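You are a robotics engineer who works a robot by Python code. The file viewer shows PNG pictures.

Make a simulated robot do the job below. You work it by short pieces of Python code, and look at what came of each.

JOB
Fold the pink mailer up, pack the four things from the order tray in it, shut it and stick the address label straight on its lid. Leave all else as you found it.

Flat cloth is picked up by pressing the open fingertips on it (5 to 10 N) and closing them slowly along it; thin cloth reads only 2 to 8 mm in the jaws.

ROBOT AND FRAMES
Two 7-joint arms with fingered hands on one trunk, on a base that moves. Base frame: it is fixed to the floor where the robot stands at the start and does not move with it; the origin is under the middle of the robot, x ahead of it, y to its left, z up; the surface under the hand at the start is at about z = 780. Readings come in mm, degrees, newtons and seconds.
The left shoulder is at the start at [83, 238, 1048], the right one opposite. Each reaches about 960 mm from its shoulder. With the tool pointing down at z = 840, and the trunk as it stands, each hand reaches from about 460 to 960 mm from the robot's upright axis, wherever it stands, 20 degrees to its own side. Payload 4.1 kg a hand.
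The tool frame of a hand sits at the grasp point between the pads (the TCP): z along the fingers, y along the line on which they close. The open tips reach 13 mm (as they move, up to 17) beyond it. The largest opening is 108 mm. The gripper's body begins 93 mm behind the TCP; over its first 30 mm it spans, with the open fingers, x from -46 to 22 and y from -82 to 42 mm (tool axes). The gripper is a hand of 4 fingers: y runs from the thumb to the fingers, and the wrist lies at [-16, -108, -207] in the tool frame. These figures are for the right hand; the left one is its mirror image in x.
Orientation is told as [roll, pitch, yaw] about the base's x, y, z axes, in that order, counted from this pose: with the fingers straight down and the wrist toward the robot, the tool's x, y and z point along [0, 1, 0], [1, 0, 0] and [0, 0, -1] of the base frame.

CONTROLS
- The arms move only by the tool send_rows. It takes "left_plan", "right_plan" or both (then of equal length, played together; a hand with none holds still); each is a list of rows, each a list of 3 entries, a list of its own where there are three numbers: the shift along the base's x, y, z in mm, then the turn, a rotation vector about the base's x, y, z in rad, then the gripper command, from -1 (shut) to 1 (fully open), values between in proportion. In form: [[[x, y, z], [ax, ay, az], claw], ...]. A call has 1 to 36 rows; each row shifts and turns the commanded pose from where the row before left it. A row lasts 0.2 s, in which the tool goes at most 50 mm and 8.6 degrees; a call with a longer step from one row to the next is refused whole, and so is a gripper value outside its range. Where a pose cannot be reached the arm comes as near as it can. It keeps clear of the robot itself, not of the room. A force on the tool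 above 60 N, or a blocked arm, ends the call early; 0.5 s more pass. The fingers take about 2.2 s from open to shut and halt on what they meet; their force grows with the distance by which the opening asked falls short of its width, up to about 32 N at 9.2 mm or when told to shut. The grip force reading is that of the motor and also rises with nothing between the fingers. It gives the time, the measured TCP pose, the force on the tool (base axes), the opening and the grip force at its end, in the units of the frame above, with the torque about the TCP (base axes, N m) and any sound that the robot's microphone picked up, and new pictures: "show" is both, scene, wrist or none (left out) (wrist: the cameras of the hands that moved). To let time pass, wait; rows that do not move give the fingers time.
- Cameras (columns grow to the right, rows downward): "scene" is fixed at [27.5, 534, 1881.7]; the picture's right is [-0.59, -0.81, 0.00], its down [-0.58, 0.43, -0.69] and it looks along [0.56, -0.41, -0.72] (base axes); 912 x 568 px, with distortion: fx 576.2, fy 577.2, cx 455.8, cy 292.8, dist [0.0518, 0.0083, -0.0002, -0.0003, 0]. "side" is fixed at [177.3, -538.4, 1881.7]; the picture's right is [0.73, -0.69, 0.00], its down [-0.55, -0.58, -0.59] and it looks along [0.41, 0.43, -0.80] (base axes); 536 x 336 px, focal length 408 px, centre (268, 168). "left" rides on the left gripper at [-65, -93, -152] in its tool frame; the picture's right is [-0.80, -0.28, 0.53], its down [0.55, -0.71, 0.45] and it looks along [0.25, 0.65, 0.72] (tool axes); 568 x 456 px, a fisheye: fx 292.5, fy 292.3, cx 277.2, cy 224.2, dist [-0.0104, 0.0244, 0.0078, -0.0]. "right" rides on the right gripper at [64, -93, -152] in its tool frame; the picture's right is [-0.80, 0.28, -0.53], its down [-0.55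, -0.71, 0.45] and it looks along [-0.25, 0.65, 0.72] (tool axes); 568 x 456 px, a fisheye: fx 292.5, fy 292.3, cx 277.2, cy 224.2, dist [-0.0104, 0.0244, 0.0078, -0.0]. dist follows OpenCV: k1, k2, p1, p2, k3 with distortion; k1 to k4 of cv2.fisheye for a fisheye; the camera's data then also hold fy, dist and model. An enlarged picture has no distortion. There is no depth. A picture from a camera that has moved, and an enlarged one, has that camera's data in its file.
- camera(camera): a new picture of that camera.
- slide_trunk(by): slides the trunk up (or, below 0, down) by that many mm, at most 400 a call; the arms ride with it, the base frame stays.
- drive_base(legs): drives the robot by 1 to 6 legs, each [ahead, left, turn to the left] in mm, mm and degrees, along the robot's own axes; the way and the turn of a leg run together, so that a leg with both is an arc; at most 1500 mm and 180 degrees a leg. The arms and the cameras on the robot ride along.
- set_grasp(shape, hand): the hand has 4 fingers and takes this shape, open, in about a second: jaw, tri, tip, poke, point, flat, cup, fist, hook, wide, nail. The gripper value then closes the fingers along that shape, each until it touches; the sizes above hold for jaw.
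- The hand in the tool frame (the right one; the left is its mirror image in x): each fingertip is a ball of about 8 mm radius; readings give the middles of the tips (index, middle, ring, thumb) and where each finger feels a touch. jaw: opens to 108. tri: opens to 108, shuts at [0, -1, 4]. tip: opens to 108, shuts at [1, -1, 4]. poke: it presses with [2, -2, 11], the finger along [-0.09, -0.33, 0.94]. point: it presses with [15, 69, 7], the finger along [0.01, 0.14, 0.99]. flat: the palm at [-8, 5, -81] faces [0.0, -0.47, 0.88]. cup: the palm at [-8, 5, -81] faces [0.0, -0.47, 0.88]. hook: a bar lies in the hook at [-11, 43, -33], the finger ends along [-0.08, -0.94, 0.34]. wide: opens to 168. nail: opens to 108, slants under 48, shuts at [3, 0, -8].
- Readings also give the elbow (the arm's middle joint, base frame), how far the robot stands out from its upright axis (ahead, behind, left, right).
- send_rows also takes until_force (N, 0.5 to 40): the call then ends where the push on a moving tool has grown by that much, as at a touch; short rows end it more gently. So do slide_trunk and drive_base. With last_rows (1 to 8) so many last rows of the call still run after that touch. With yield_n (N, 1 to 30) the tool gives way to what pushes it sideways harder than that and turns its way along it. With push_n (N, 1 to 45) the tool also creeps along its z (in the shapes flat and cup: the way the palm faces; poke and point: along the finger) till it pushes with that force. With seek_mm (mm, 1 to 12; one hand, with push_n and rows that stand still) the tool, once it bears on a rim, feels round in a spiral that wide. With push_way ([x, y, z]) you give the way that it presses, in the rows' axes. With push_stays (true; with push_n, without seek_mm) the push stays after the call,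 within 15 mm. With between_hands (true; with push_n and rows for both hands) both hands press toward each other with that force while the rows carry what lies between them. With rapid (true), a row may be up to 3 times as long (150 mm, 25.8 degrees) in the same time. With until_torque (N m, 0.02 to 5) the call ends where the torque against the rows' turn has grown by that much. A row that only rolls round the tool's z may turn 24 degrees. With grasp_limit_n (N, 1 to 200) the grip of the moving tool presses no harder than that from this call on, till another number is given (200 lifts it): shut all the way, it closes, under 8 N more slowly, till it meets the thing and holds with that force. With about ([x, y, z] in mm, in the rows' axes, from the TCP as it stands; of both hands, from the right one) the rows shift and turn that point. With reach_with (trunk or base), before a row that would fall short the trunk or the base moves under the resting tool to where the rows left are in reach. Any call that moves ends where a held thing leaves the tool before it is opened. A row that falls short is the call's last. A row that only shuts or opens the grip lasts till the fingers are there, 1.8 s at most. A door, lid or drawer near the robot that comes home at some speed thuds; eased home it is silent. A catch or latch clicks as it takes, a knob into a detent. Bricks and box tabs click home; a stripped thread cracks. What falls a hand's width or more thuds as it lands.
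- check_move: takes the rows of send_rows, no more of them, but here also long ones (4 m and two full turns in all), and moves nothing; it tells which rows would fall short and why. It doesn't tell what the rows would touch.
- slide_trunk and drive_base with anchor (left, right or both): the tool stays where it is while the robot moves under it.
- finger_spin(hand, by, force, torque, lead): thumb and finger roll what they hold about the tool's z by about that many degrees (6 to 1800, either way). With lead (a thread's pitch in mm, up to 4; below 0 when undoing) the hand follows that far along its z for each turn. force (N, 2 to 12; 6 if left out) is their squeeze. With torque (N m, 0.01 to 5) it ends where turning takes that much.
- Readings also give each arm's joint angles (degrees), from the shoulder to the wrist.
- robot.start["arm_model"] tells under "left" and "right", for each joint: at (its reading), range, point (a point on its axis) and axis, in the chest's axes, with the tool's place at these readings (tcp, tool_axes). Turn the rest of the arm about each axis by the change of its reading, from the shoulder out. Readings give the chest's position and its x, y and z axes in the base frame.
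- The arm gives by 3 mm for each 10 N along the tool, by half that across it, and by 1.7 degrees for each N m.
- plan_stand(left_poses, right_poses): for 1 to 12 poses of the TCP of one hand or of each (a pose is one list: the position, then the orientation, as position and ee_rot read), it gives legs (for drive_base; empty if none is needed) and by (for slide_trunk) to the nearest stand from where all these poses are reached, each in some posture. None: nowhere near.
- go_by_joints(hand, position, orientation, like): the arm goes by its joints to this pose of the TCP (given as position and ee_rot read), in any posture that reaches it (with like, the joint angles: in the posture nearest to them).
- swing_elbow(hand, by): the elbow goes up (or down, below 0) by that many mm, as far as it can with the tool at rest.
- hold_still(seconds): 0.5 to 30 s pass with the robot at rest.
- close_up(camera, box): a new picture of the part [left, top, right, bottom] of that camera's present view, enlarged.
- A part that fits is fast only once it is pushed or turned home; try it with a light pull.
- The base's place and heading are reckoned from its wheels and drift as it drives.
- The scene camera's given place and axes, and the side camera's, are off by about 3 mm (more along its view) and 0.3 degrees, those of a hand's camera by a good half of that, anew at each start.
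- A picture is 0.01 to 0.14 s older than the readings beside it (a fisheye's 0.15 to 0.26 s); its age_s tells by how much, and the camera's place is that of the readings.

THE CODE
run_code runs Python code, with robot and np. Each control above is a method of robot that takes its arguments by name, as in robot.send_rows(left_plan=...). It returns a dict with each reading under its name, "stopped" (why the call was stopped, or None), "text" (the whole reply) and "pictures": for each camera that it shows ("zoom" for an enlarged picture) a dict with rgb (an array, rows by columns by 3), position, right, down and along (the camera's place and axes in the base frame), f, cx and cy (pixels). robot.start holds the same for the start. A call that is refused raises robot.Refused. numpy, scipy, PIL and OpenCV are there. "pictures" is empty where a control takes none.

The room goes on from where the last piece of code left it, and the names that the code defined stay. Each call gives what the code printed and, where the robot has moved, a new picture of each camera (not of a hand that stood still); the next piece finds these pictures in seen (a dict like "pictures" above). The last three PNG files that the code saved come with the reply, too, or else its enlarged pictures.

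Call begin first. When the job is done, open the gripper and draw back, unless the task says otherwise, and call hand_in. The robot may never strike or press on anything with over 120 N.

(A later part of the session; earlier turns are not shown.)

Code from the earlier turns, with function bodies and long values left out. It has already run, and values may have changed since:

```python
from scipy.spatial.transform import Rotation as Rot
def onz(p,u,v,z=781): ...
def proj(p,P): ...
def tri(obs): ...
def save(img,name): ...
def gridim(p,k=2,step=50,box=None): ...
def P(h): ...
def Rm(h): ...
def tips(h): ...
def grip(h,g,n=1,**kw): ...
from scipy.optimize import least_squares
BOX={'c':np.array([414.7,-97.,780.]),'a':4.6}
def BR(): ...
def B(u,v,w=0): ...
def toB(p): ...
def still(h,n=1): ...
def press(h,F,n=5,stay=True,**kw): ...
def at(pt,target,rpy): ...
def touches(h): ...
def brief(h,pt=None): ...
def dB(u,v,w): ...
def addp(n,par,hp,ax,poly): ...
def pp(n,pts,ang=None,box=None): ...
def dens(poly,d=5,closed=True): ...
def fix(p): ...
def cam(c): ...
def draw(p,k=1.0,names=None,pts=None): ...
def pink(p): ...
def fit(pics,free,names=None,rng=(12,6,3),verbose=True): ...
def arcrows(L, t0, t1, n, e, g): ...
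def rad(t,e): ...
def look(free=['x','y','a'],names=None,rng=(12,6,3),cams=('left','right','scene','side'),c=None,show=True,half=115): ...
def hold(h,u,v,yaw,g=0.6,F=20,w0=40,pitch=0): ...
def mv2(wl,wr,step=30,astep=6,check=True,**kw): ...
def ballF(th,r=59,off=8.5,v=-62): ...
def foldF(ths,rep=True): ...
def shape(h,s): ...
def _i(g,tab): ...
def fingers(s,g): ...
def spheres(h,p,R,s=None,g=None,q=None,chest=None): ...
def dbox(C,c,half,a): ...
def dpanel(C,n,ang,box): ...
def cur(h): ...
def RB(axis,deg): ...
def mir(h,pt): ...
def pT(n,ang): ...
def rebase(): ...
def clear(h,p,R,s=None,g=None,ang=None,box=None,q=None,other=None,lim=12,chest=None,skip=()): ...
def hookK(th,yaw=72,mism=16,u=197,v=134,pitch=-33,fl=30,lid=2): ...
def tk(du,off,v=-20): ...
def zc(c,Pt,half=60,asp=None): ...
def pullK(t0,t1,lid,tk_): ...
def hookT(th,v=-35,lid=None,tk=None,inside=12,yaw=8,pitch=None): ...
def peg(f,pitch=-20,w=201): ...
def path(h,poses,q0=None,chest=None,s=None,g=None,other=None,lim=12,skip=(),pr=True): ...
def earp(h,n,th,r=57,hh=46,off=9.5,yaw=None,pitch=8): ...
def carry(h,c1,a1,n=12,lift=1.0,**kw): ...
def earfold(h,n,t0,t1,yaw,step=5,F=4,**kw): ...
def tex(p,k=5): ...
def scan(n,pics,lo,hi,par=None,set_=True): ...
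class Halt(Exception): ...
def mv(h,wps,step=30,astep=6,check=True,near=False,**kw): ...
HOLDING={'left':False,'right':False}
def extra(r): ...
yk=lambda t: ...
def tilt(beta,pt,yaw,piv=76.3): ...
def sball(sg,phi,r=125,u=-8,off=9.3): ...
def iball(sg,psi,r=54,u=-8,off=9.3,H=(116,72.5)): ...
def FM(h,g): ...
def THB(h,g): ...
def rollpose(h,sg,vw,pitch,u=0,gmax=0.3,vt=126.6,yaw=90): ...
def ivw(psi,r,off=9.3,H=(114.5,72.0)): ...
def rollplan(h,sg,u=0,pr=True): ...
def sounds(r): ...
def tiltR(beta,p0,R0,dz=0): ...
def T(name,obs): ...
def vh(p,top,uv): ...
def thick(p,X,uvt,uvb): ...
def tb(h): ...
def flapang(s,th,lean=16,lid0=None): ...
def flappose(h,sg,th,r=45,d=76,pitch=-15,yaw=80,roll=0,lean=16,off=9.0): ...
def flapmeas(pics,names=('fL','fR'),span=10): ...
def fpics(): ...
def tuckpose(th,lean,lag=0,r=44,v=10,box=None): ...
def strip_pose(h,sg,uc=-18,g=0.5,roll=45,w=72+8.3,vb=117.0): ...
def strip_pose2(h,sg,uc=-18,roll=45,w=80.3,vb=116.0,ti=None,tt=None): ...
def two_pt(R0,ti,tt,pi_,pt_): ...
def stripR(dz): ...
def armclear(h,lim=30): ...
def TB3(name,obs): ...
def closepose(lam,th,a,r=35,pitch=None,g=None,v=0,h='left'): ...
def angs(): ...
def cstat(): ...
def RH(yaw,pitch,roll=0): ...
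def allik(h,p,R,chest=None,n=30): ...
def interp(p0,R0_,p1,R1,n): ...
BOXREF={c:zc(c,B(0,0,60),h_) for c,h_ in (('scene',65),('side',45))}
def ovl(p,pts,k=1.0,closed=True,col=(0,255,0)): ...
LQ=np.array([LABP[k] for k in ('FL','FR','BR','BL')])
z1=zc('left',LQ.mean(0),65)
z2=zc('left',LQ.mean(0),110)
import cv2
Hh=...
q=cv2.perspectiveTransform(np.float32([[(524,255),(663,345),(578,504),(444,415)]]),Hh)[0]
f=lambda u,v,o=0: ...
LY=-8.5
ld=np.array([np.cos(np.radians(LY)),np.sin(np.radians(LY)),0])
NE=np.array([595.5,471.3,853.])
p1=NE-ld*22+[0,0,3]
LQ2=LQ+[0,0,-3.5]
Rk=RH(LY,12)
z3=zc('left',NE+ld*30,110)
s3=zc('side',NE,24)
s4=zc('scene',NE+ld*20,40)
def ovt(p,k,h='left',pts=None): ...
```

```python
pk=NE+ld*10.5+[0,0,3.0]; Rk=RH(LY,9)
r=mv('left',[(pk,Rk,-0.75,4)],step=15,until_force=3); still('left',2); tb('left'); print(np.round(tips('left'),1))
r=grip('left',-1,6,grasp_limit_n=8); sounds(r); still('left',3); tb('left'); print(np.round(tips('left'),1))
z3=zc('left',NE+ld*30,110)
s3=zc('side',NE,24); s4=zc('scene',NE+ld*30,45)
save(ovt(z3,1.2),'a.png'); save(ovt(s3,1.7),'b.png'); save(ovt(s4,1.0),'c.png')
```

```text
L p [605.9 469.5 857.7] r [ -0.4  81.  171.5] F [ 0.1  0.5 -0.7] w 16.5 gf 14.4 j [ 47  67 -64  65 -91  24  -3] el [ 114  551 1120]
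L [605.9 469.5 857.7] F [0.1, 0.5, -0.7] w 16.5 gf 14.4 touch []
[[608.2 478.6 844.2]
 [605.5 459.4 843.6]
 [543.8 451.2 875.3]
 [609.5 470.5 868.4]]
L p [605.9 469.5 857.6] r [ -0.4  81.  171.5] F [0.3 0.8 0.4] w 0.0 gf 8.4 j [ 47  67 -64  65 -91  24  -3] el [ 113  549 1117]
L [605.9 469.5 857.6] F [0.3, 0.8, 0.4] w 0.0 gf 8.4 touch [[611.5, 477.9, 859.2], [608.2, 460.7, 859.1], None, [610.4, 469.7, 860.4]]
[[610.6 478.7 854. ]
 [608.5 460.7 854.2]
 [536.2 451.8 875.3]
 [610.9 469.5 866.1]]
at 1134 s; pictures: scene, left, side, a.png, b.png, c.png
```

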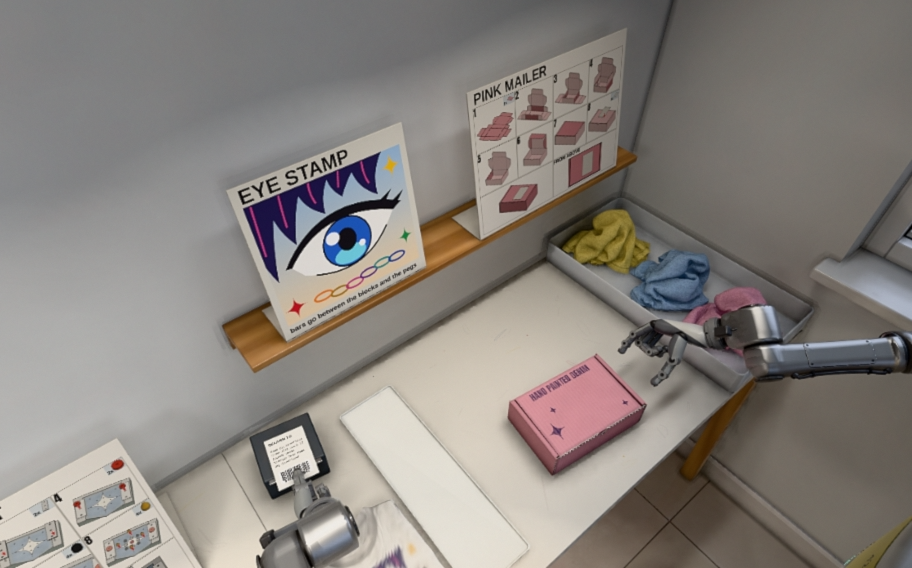

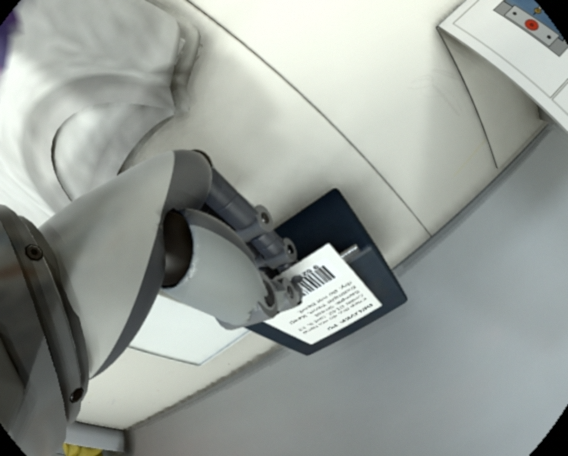

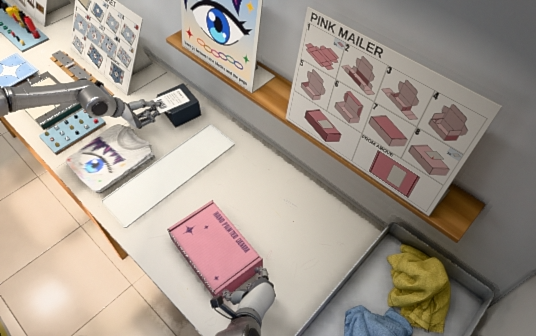

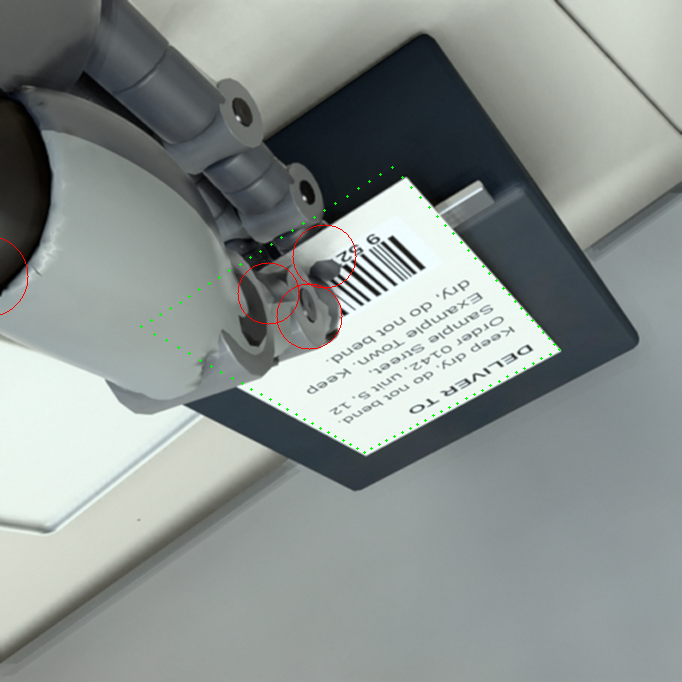

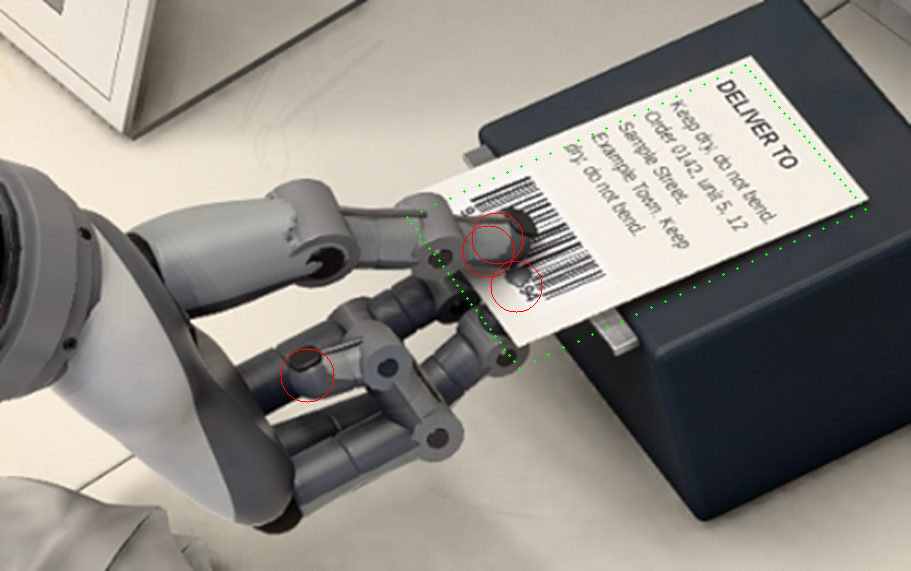

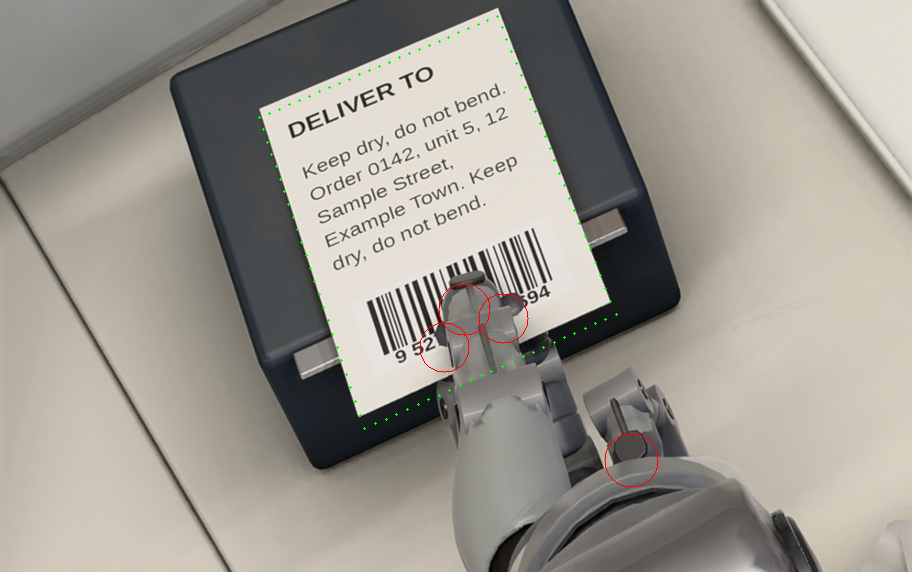

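```python
HOLDING['left']=True
p0=P('left').copy()
for dz in (8,16,28):
    r=mv('left',[(p0+[0,0,dz],None,None,3)],until_force=4,quiet=True); sounds(r); still('left',2); tb('left')
    if r['stopped']: print(r['stopped']); break
z3=zc('left',NE+ld*40+[0,0,25],110)
s3=zc('side',NE+ld*40+[0,0,20],28); s4=zc('scene',NE+ld*45+[0,0,20],45)
save(gridim(z3,1.2,50),'a.png'); save(gridim(s3,1.7,50),'b.png'); save(gridim(s4,1.0,50),'c.png')
```

```text
L [606.9 469.7 865.6] F [0.4, 0.5, 0.7] w 0.0 gf 7.9 touch [[612.6, 478.2, 866.9], [608.8, 460.5, 867.2], None, [611.5, 469.8, 867.0]]
L [604.5 468.4 873. ] F [-0.5, -0.5, 0.6] w 0.0 gf 8.4 touch [[610.1, 476.0, 874.4], [606.1, 459.4, 874.4], None, [608.5, 468.2, 875.3]]
L [606.2 470.3 887.4] F [0.9, -0.3, 0.4] w 0.0 gf 7.9 touch [[611.8, 478.4, 888.6], [607.9, 460.5, 888.5], None, [610.9, 470.7, 890.0]]
at 1138 s; pictures: scene, left, side, a.png, b.png, c.png
```

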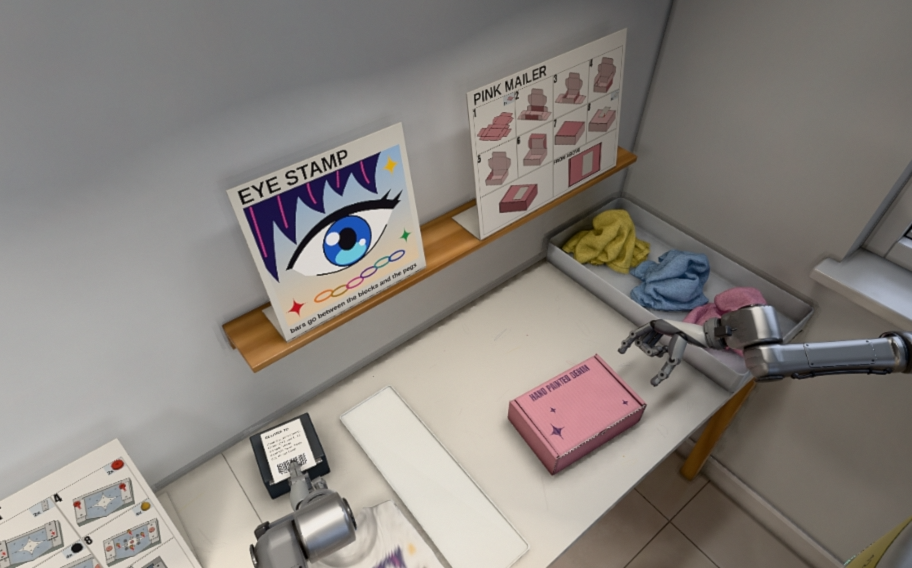

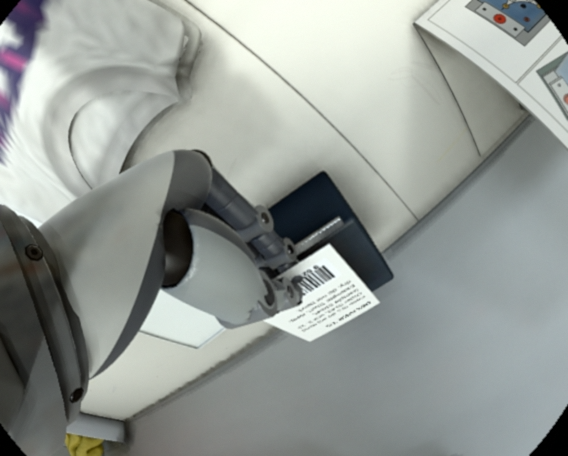

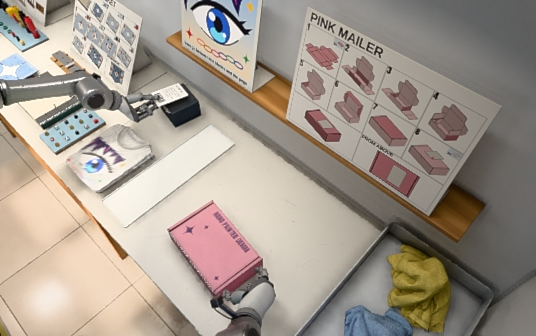

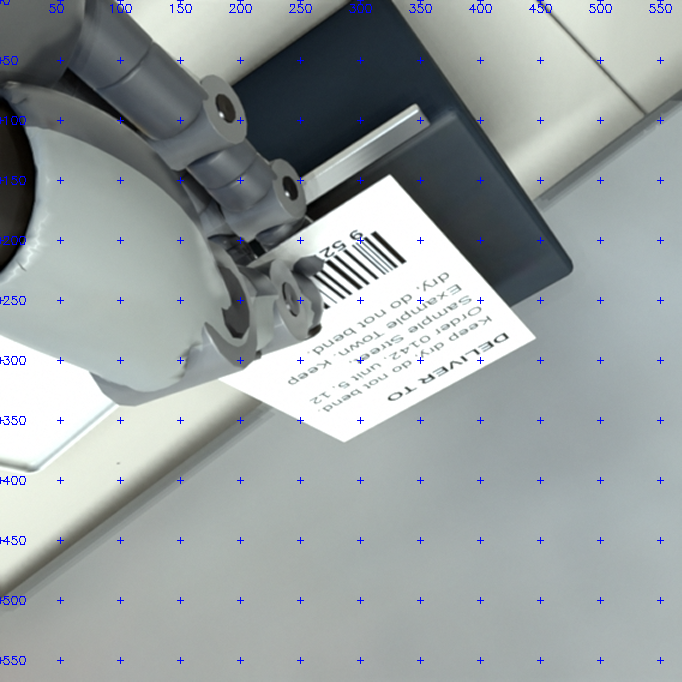

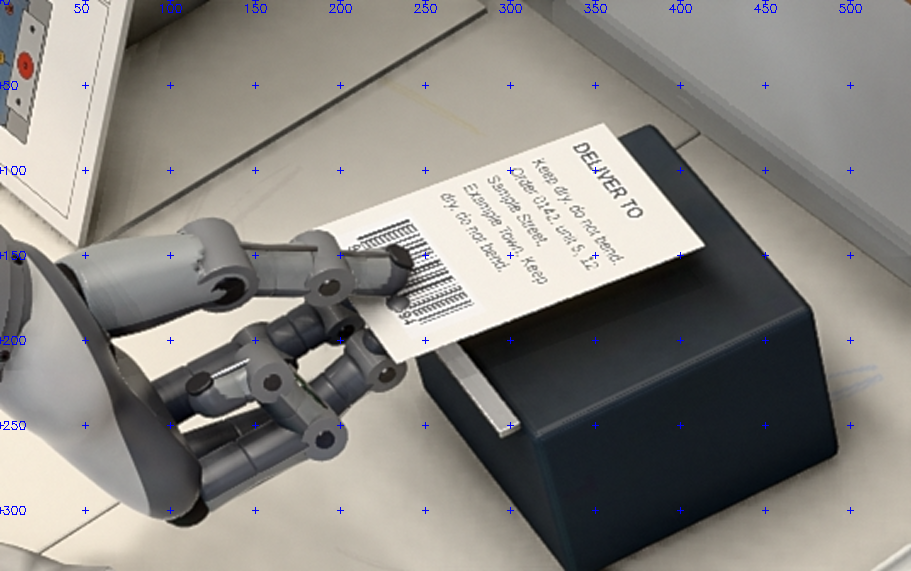

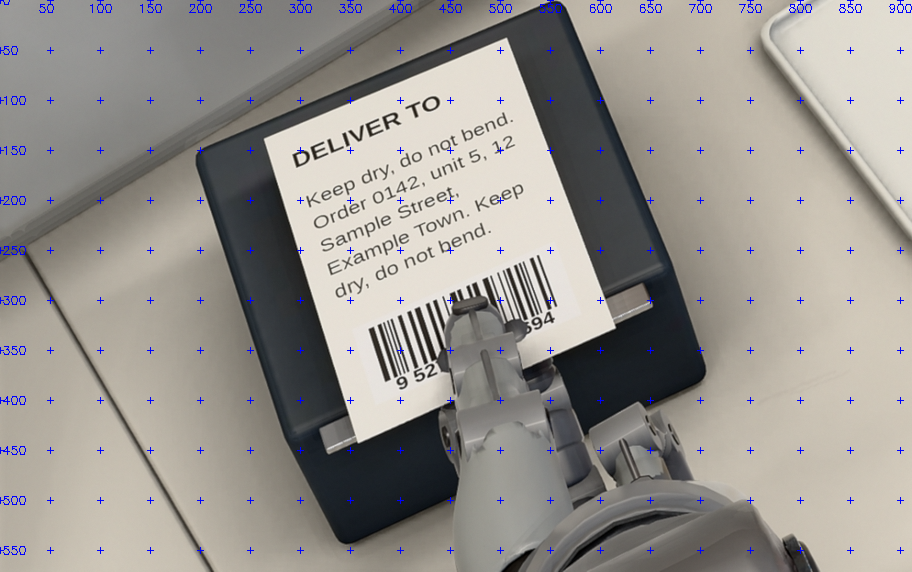

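```python
f=lambda u,v,k:((u+.5)/k-.5,(v+.5)/k-.5)
obs={'FL':[(z3,*f(390,175,1.2)),(s4,358,442)],'FR':[(s3,*f(396,365,1.7)),(s4,615,328)],'BR':[(z3,*f(345,442,1.2)),(s3,*f(705,245,1.7)),(s4,507,38)],'BL':[(z3,*f(536,338,1.2)),(s3,*f(604,124,1.7)),(s4,264,139)]}
for k,o in obs.items():
    x=T(k,o); x=np.array(x if x is not None else tri(o)[0]); print('   tool',np.round(Rm('left').T@(x-P('left')),1))
print(np.round((tips('left')-P('left'))@Rm('left'),1))
```

```text
FL [607.9 508.6 882.5] [0.2 0.2]
   tool [-38.1   5.5  -2.9]
FR [591.4 433.9 891.3] [0.3 0.3]
   tool [ 38.1  -2.4 -10. ]
BR [704.7 416.8 881.3] [1.5 1.7 1.1]
   tool [ 39.  -10.3 104.7]
BL [716.7 492.  880.1] [1.4 1.5 1.1]
   tool [-37.   -9.2 106.2]
[[ -8.9   3.3   3.8]
 [  9.1   2.9   4.7]
 [ 26.8  -3.7 -70.7]
 [ -0.7  -9.2   3.6]]
at 1138 s; pictures: none, as the robot has not moved
```

```python
A=BOX['a']
up=(np.array([560,430,960.]),RH(-8,12)); hov=(B(-40,-20,165),RH(A,20))
q=path('left',interp(P('left'),Rm('left'),*up,2)+interp(*up,*hov,6)+[(B(-37,-20,111),RH(A,27)),(B(-42,-20,103),RH(A,40)),(B(-45,-20,98),RH(A,55)),(B(-75,-20,98),RH(A,55))],other=cur('right'),lim=20)
r=mv('left',[(up[0],up[1],None),(hov[0],hov[1],None)],step=25,astep=4); sounds(r); still('left',3); tb('left')
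```

```text
0 OK  66 [ 55  75 -69  77 -96  30  11] 
1 OK  58 [  58   79  -69   86 -100   35   19] 
2 OK  44 [  62   76  -69   99 -117   45   42] 
3 OK  35 [  67   69  -72  109 -126   56   59] 
4 OK  30 [  77   59  -80  114 -129   65   76] 
5 OK  30 [  87   46  -89  114 -128   70   91] 
6 OK  34 [  96   32  -95  110 -123   72  103] 
7 OK  41 [ 102   18  -97  101 -117   71  109] 
8 OK  40 [  96   17  -97   95 -114   68  102] mid1/F:7 mid1/lid:10 mid1/tuck:10 ring1/F:19
9 OK  41 [ 94  19 -95  88 -99  67  87] mid1/F:7 mid2/lid:8 mid1/tuck:10 index2/lid:18 index1/F:18
10 OK  41 [ 91  19 -93  78 -82  71  71] mid2/F:9 mid2/lid:9 mid2/tuck:10 indexT/lid:13 index2/F:18 index2/tuck:19
11 OK  42 [ 91  19 -93  84 -84  70  76] indexT/F:11 midT/F:11 indexT/tuck:15 midT/tuck:15 indexT/lid:15 midT/lid:15
L p [378.1 -89.4 943. ] r [ -0.4  69.9 175.2] F [-0.4 -0.6  0.1] w 0.0 gf 7.8 j [  75   17  -68  104 -136   98   89] el [ 283  234 1120]
L [378.1 -89.4 943. ] F [-0.4, -0.6, 0.1] w 0.0 gf 7.8 touch [[383.7, -80.4, 943.4], [381.6, -98.5, 944.9], None, [381.3, -89.0, 945.3]]
at 1144 s; pictures: scene, left, side
```

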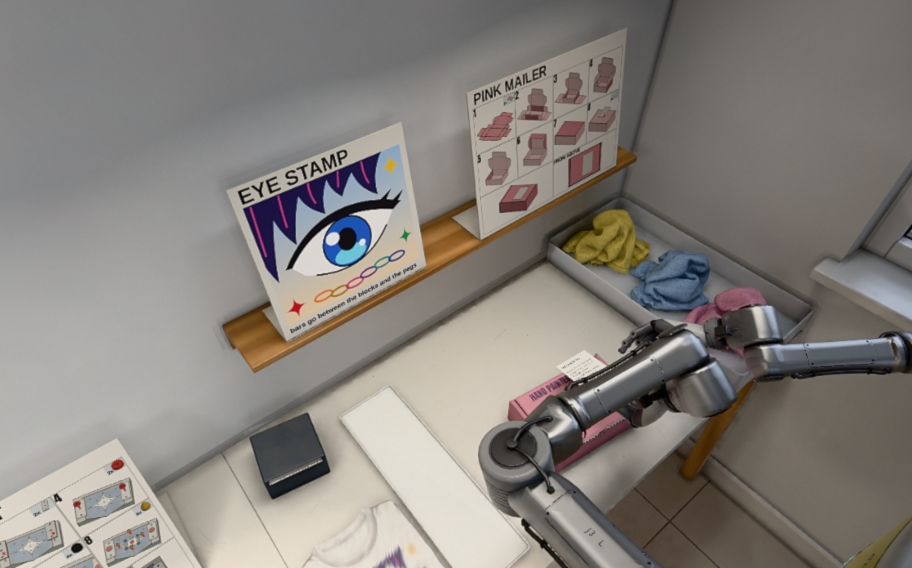

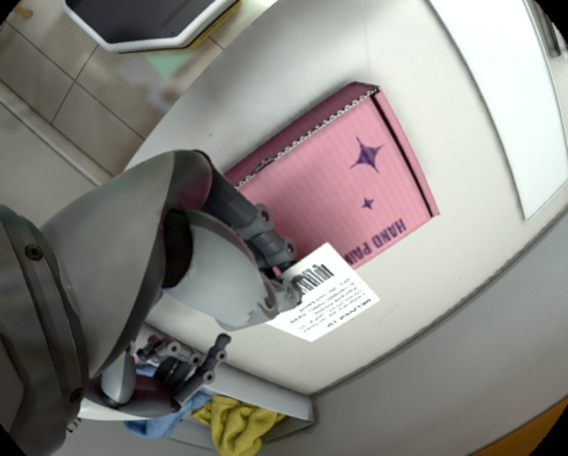

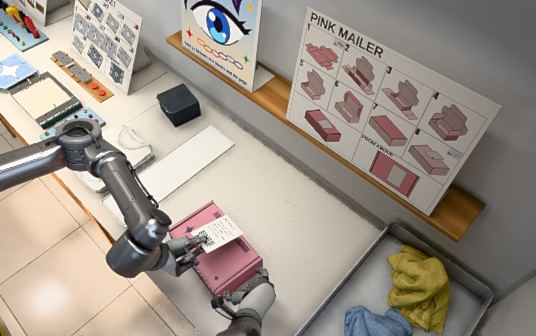

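```python
def orthoB(p,w,s=3.0,ur=(-100,100),vr=(-135,135)):
    us=np.arange(ur[1],ur[0],-1/s); vs=np.arange(vr[1],vr[0],-1/s)
    U,V=np.meshgrid(us,vs,indexing='ij'); a=np.radians(BOX['a'])
    W=w(U) if callable(w) else np.full_like(U,w)
    X=np.stack([BOX['c'][0]+U*np.cos(a)-V*np.sin(a),BOX['c'][1]+U*np.sin(a)+V*np.cos(a),780+W],-1).reshape(-1,3)
    uv=proj(p,X).reshape(*U.shape,2).astype(np.float32)
    im=cv2.remap(p['rgb'],uv[...,0],uv[...,1],cv2.INTER_CUBIC)
    for u in range(-100,101,20):
        y=int((ur[1]-u)*s); cv2.putText(im,str(u),(0,y+4),0,0.35,(0,0,255),1)
        for v in range(-120,121,20):
            x=int((vr[1]-v)*s); cv2.drawMarker(im,(x,y),(0,0,255),cv2.MARKER_CROSS,5)
            if u==-100+20: cv2.putText(im,str(v),(x-10,im.shape[0]-3),0,0.35,(0,0,255),1)
    return im
save(orthoB(BOXREF['scene'],70.5),'a.png')
zl=zc('left',B(10,10,90),135); zr=zc('right',B(0,-20,110),130); zs=zc('side',B(0,-10,110),45)
save(np.hstack([draw(zl,1.2),draw(zr,1.2)]),'b.png'); save(draw(zs,1.7),'c.png')
```

```text
at 1144 s; pictures: a.png, b.png, c.png
```

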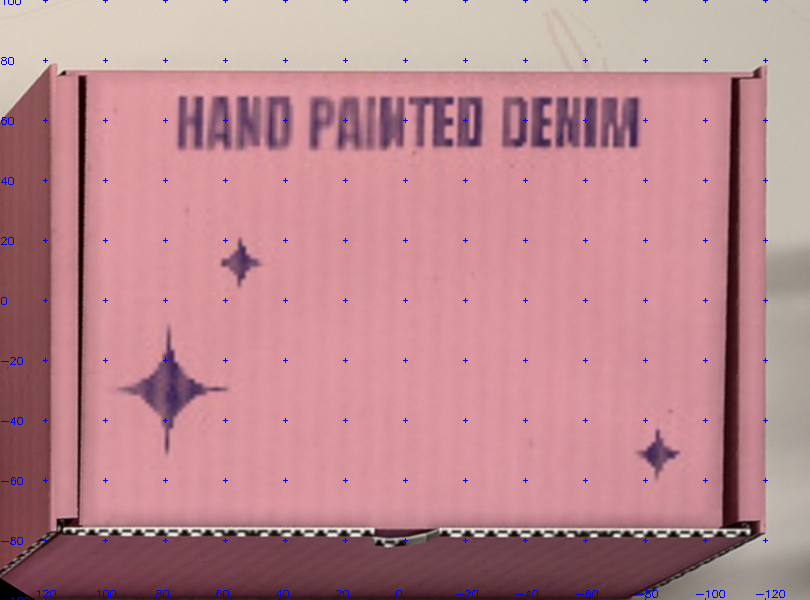

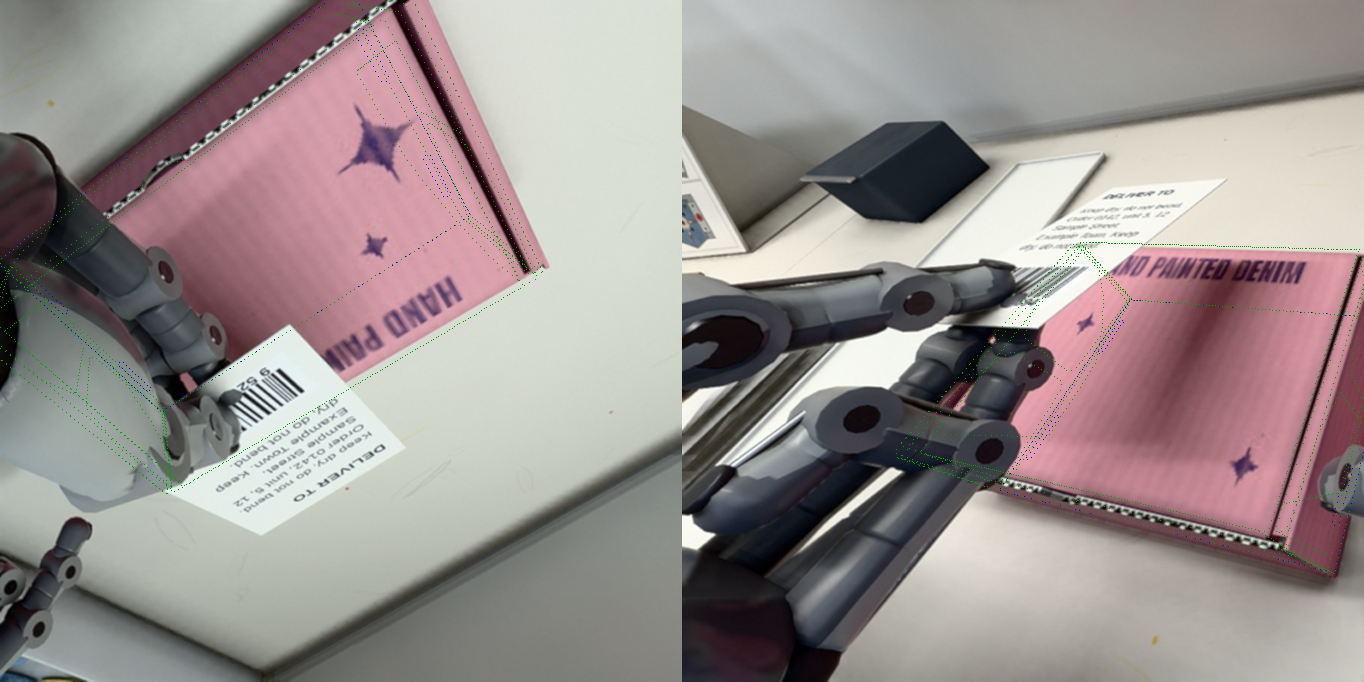

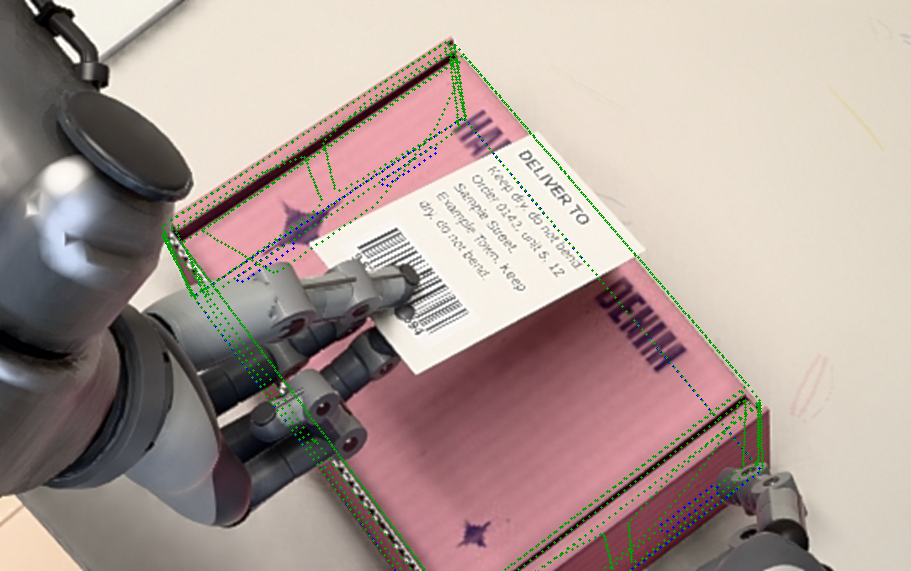

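```python
LW,LL=76.0,114.3
LCN={'FL':(-LL/2,LW/2,0),'FR':(-LL/2,-LW/2,0),'BR':(LL/2,-LW/2,0),'BL':(LL/2,LW/2,0)}
def labpts(x):
    R=Rot.from_euler('ZYX',x[3:],degrees=True).as_matrix()
    return {k:B(*(R@np.array(v)+x[:3])) for k,v in LCN.items()}
def labfit(obs,x0=(0,-20,120,0,20,0)):
    def res(x):
        L=labpts(x); return np.concatenate([(proj(p,L[k])[0]-np.array(uv))*np.linalg.norm(L[k]-p['position'])/p['f'] for p,k,uv in obs])
    s=least_squares(res,np.array(x0,float)); L=labpts(s.x)
    print('centre',np.round(s.x[:3],1),'yaw,pitch,roll',np.round(s.x[3:],1),'res',np.round(s.fun,1))
    print({k:np.round(toB(v),1).tolist() for k,v in L.items()})
    return s.x
f=lambda u,v,k,o=0:((u-o+.5)/k-.5,(v+.5)/k-.5)
oL=[(zl,'FL',f(290,324,1.2)),(zl,'BL',f(405,448,1.2)),(zl,'BR',f(262,535,1.2))]
oR=[(zr,'FR',f(1037,327,1.2,682)),(zr,'BR',f(1227,179,1.2,682)),(zr,'BL',f(1112,183,1.2,682))]
oS=[(zs,'FL',f(310,242,1.7)),(zs,'FR',f(416,374,1.7)),(zs,'BR',f(645,249,1.7)),(zs,'BL',f(538,131,1.7))]
x=labfit(oL+oR+oS); labfit(oL,x); labfit(oS,x)
LT={k:Rm('left').T@(v-P('left')) for k,v in labpts(x).items()}; print({k:np.round(v,1).tolist() for k,v in LT.items()})
```

```text
centre [  8.5 -18.4 151.7] yaw,pitch,roll [-0.  15.4 -2.4] res [ 0.1  1.5  1.1  1.5  0.2  1.4  1.8  0.   0.9  0.   1.9  2.4 -2.1 -0.2 -1.8 -0.5 -1.2 -0.2 -1.6 -0.8]
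{'FL': [-47.0, 19.6, 165.3], 'FR': [-46.2, -56.4, 168.4], 'BR': [64.0, -56.5, 138.1], 'BL': [63.2, 19.5, 135.0]}
centre [  9.4 -18.4 149.1] yaw,pitch,roll [-0.3 15.1 -3. ] res [-0.  0. -0. -0.  0.  0.]
{'FL': [-46.1, 19.8, 162.0], 'FR': [-45.5, -56.1, 165.9], 'BR': [64.8, -56.7, 136.1], 'BL': [64.2, 19.2, 132.2]}
centre [ 10.8 -16.9 145.7] yaw,pitch,roll [-0.  15.3 -2.3] res [ 0.   0.2 -0.  -0.2  0.1  0.2 -0.1 -0.2]
{'FL': [-44.7, 21.1, 159.3], 'FR': [-44.0, -54.9, 162.2], 'BR': [66.3, -54.9, 132.1], 'BL': [65.6, 21.0, 129.2]}
{'FL': [-39.9, 1.1, -9.5], 'FR': [36.0, -2.2, -9.9], 'BR': [36.1, -11.6, 104.0], 'BL': [-39.8, -8.3, 104.4]}
at 1144 s; pictures: none, as the robot has not moved
```

```python
xl=np.array([9.3,-18.2,149.3,-0.1,15.3,-2.6])
RBx=Rot.from_euler('z',BOX['a'],degrees=True).as_matrix()
Rl=RBx@Rot.from_euler('ZYX',xl[3:],degrees=True).as_matrix()
LR=Rm('left').T@Rl; LP=Rm('left').T@(B(*xl[:3])-P('left'))
def labpose(u,v,w,al,yaw=0,roll=0):
    R=RBx@Rot.from_euler('ZYX',[yaw,al,roll],degrees=True).as_matrix(); c=B(u,v,w)-R@[LL/2,0,0]
    Rt=R@LR.T; return c-Rt@LP,Rt
def labnow():
    R=Rm('left')@LR; c=P('left')+Rm('left')@LP
    return np.array([c+R@np.array(LCN[k]) for k in ('FL','FR','BR','BL')])
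t1=labpose(53,-20,78,21.5); t0=labpose(53,-20,71,21.5)
print(toB(t1[0])); path('left',[t1,t0],other=cur('right'),lim=20)
r=mv('left',[(t1[0],t1[1],None,8)],step=10,astep=3,until_force=3); sounds(r); still('left',3); tb('left')
print([np.round(toB(x),1).tolist() for x in labnow()])
zl=zc('left',B(20,0,85),110); zr=zc('right',B(10,-20,85),95); zs=zc('side',B(0,-10,85),40)
save(np.hstack([ovl(zl,labnow(),1.2),ovl(zr,labnow(),1.2)]),'b.png'); save(ovl(zs,labnow(),1.7),'c.png')
```

```text
[-45.4 -22.3 117.5]
0 OK  38 [  98   16  -98   96 -113   70  102] mid1/F:13 mid1/lid:17 mid1/tuck:17
1 OK  38 [  98   15  -98   96 -114   70  103] mid1/F:6 mid1/lid:10 mid1/tuck:10 index1/F:19 ring1/F:20
L p [369.5 -90.9 898.9] r [ -5.8  63.6 169.5] F [ 0.7  0.1 -1.1] w 0.0 gf 7.6 j [  72   16  -70   99 -134   96   86] el [ 275  228 1096]
L [369.5 -90.9 898.9] F [0.7, 0.1, -1.1] w 0.0 gf 7.6 touch [[375.5, -81.7, 899.1], [372.4, -100.6, 899.8], None, [374.5, -89.7, 899.9]]
[[-54.0, 17.8, 121.3], [-54.1, -58.2, 121.2], [52.3, -58.2, 79.4], [52.3, 17.8, 79.4]]
at 1147 s; pictures: scene, left, side, b.png, c.png
```

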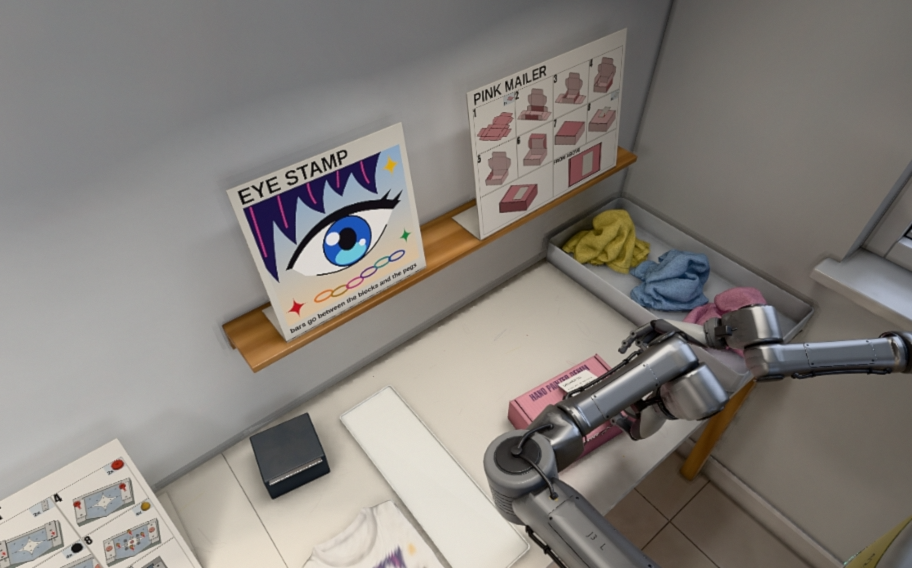

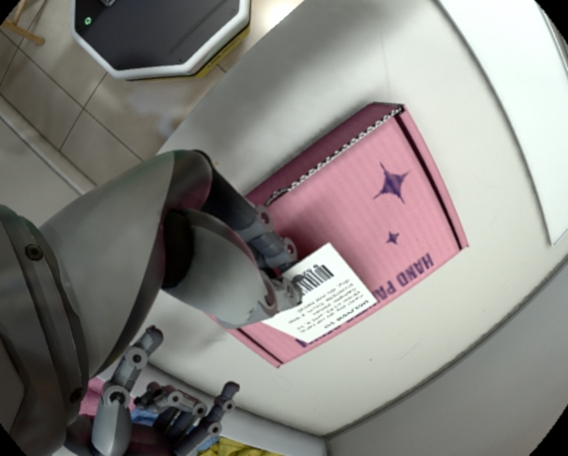

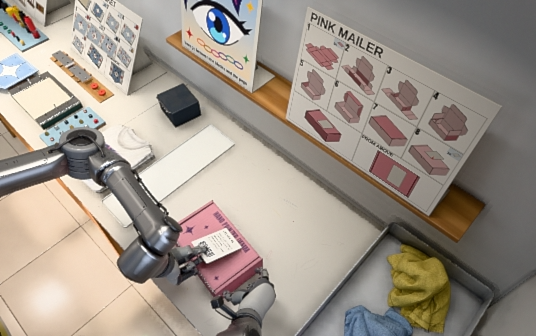

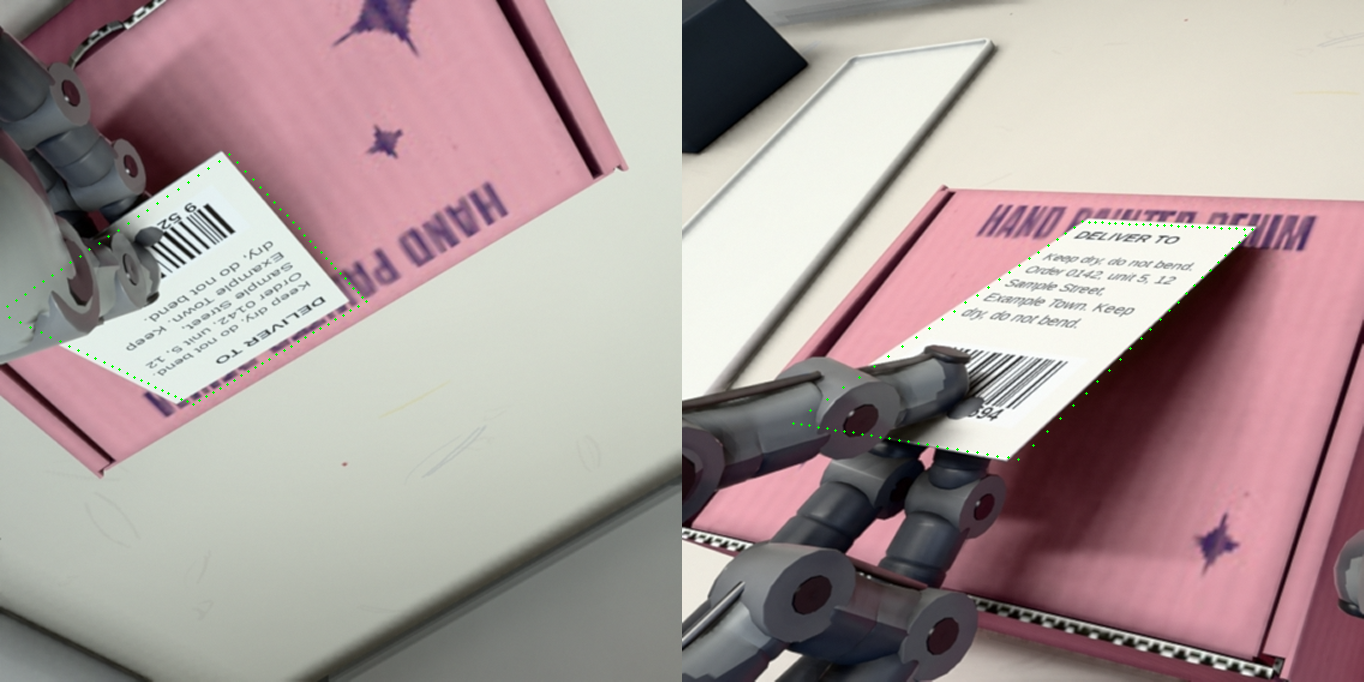

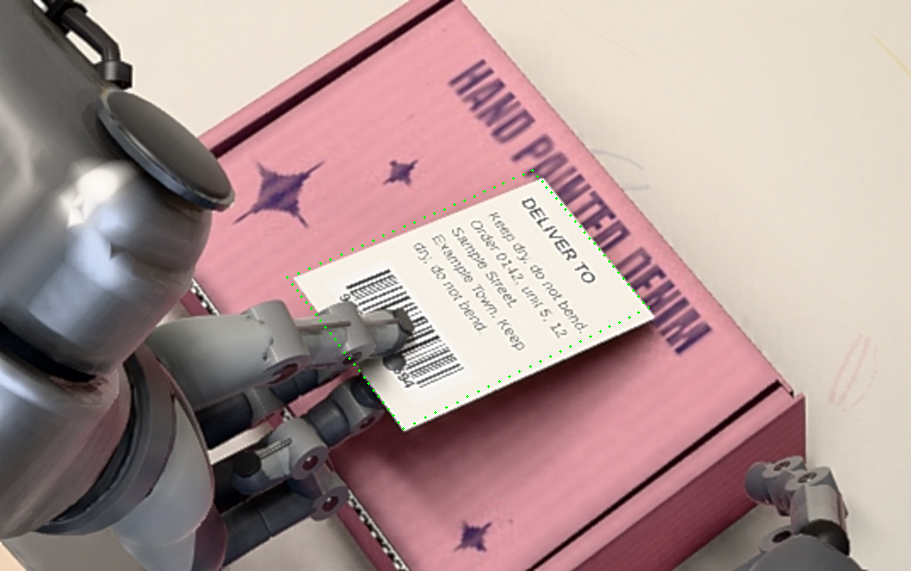

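```python
oL=[(zl,'FL',f(222,151,1.2)),(zl,'BL',f(349,301,1.2)),(zl,'BR',f(178,405,1.2))]
oR=[(zr,'FR',f(1009,460,1.2,682)),(zr,'BR',f(1256,227,1.2,682)),(zr,'BL',f(1083,219,1.2,682))]
oS=[(zs,'FL',f(294,276,1.7)),(zs,'FR',f(405,430,1.7)),(zs,'BR',f(654,316,1.7)),(zs,'BL',f(542,178,1.7))]
x=labfit(oL+oR+oS); labfit(oL,x); labfit(oS,x); labfit(oR,x)
print(np.round((tips('left')-P('left'))@Rm('left'),1))
raw=cam('left'); print(raw.get('age_s'))
still('left',5); zl2=zc('left',B(20,0,85),110)
save(np.hstack([ovl(zl,labnow(),1.2),ovl(zl2,labnow(),1.2)]),'b.png')
```

```text
centre [ -1.7 -22.9 101.4] yaw,pitch,roll [-1.4 22.2 -1.4] res [ 1.   1.9  2.3  1.6  1.7  1.8  1.1 -0.   0.8  1.4  3.1  2.  -1.9  1.1 -1.4 -0.1 -1.5  0.  -2.   0.1]
{'FL': [-54.0, 16.4, 122.2], 'FR': [-55.2, -59.5, 123.9], 'BR': [50.5, -62.2, 80.6], 'BL': [51.8, 13.8, 79.0]}
centre [ -2.1 -23.4  98.4] yaw,pitch,roll [-2.  21.8 -1.9] res [-0.  0.  0. -0. -0. -0.]
{'FL': [-54.2, 16.4, 118.5], 'FR': [-56.0, -59.5, 120.8], 'BR': [50.0, -63.3, 78.3], 'BL': [51.8, 12.7, 76.0]}
centre [ -0.1 -23.3 100.6] yaw,pitch,roll [-1.7 22.3 -0.8] res [-0.   0.3  0.  -0.3  0.   0.3  0.  -0.3]
{'FL': [-52.1, 16.2, 121.8], 'FR': [-53.9, -59.7, 122.8], 'BR': [51.8, -62.8, 79.4], 'BL': [53.6, 13.2, 78.5]}
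centre [ -3.6 -25.2 106.3] yaw,pitch,roll [-0.5 22.3 -0.3] res [ 0. -0. -0. -0.  0. -0.]
{'FL': [-56.1, 13.2, 127.8], 'FR': [-56.7, -62.8, 128.2], 'BR': [49.0, -63.7, 84.7], 'BL': [49.6, 12.3, 84.4]}
[[-10.1   4.    5.2]
 [  8.4   3.2   3.2]
 [ 26.8  -3.7 -70.7]
 [ -0.7  -9.2   3.6]]
0.232
at 1147 s; pictures: b.png
```

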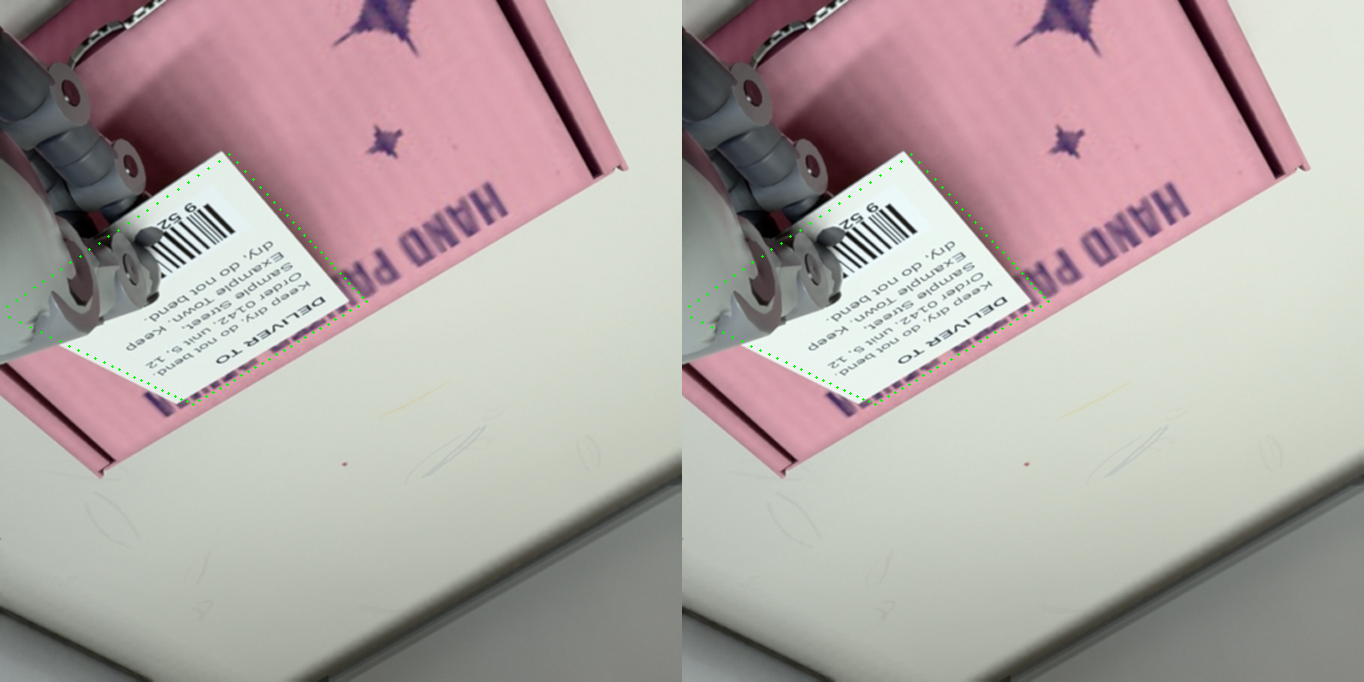

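```python
def sethold(xl):
    global LR,LP
    Rl=RBx@Rot.from_euler('ZYX',xl[3:],degrees=True).as_matrix()
    LR=Rm('left').T@Rl; LP=Rm('left').T@(B(*xl[:3])-P('left'))
sethold(np.array([-1.3,-23.1,100,-1.7,22.1,-1.2]))
t1=labpose(53,-20,73.5,21.5)
r=mv('left',[(t1[0],t1[1],None,4)],step=10,astep=3,until_force=3); sounds(r); still('left',3); tb('left')
def lpics():
    global zl,zr,zs
    zl=zc('left',B(20,0,85),110); zr=zc('right',B(10,-20,85),95); zs=zc('side',B(0,-10,85),40)
    save(np.hstack([ovl(zl,labnow(),1.2),ovl(zr,labnow(),1.2)]),'b.png'); save(ovl(zs,labnow(),1.7),'c.png')
print([np.round(toB(x),1).tolist() for x in labnow()]); lpics()
```

```text
L p [370.8 -89.6 891.6] r [ -8.6  63.9 168.4] F [ 0.   0.  -0.4] w 0.0 gf 7.8 j [  72   15  -71   98 -135   97   87] el [ 276  224 1097]
L [370.8 -89.6 891.6] F [0.0, 0.0, -0.4] w 0.0 gf 7.8 touch [[376.2, -80.1, 891.9], [374.8, -98.7, 891.8], None, [374.4, -89.2, 893.2]]
[[-53.2, 17.6, 114.2], [-53.0, -58.4, 114.1], [53.3, -58.0, 71.9], [53.0, 18.0, 72.0]]
at 1148 s; pictures: scene, left, side, b.png, c.png
```

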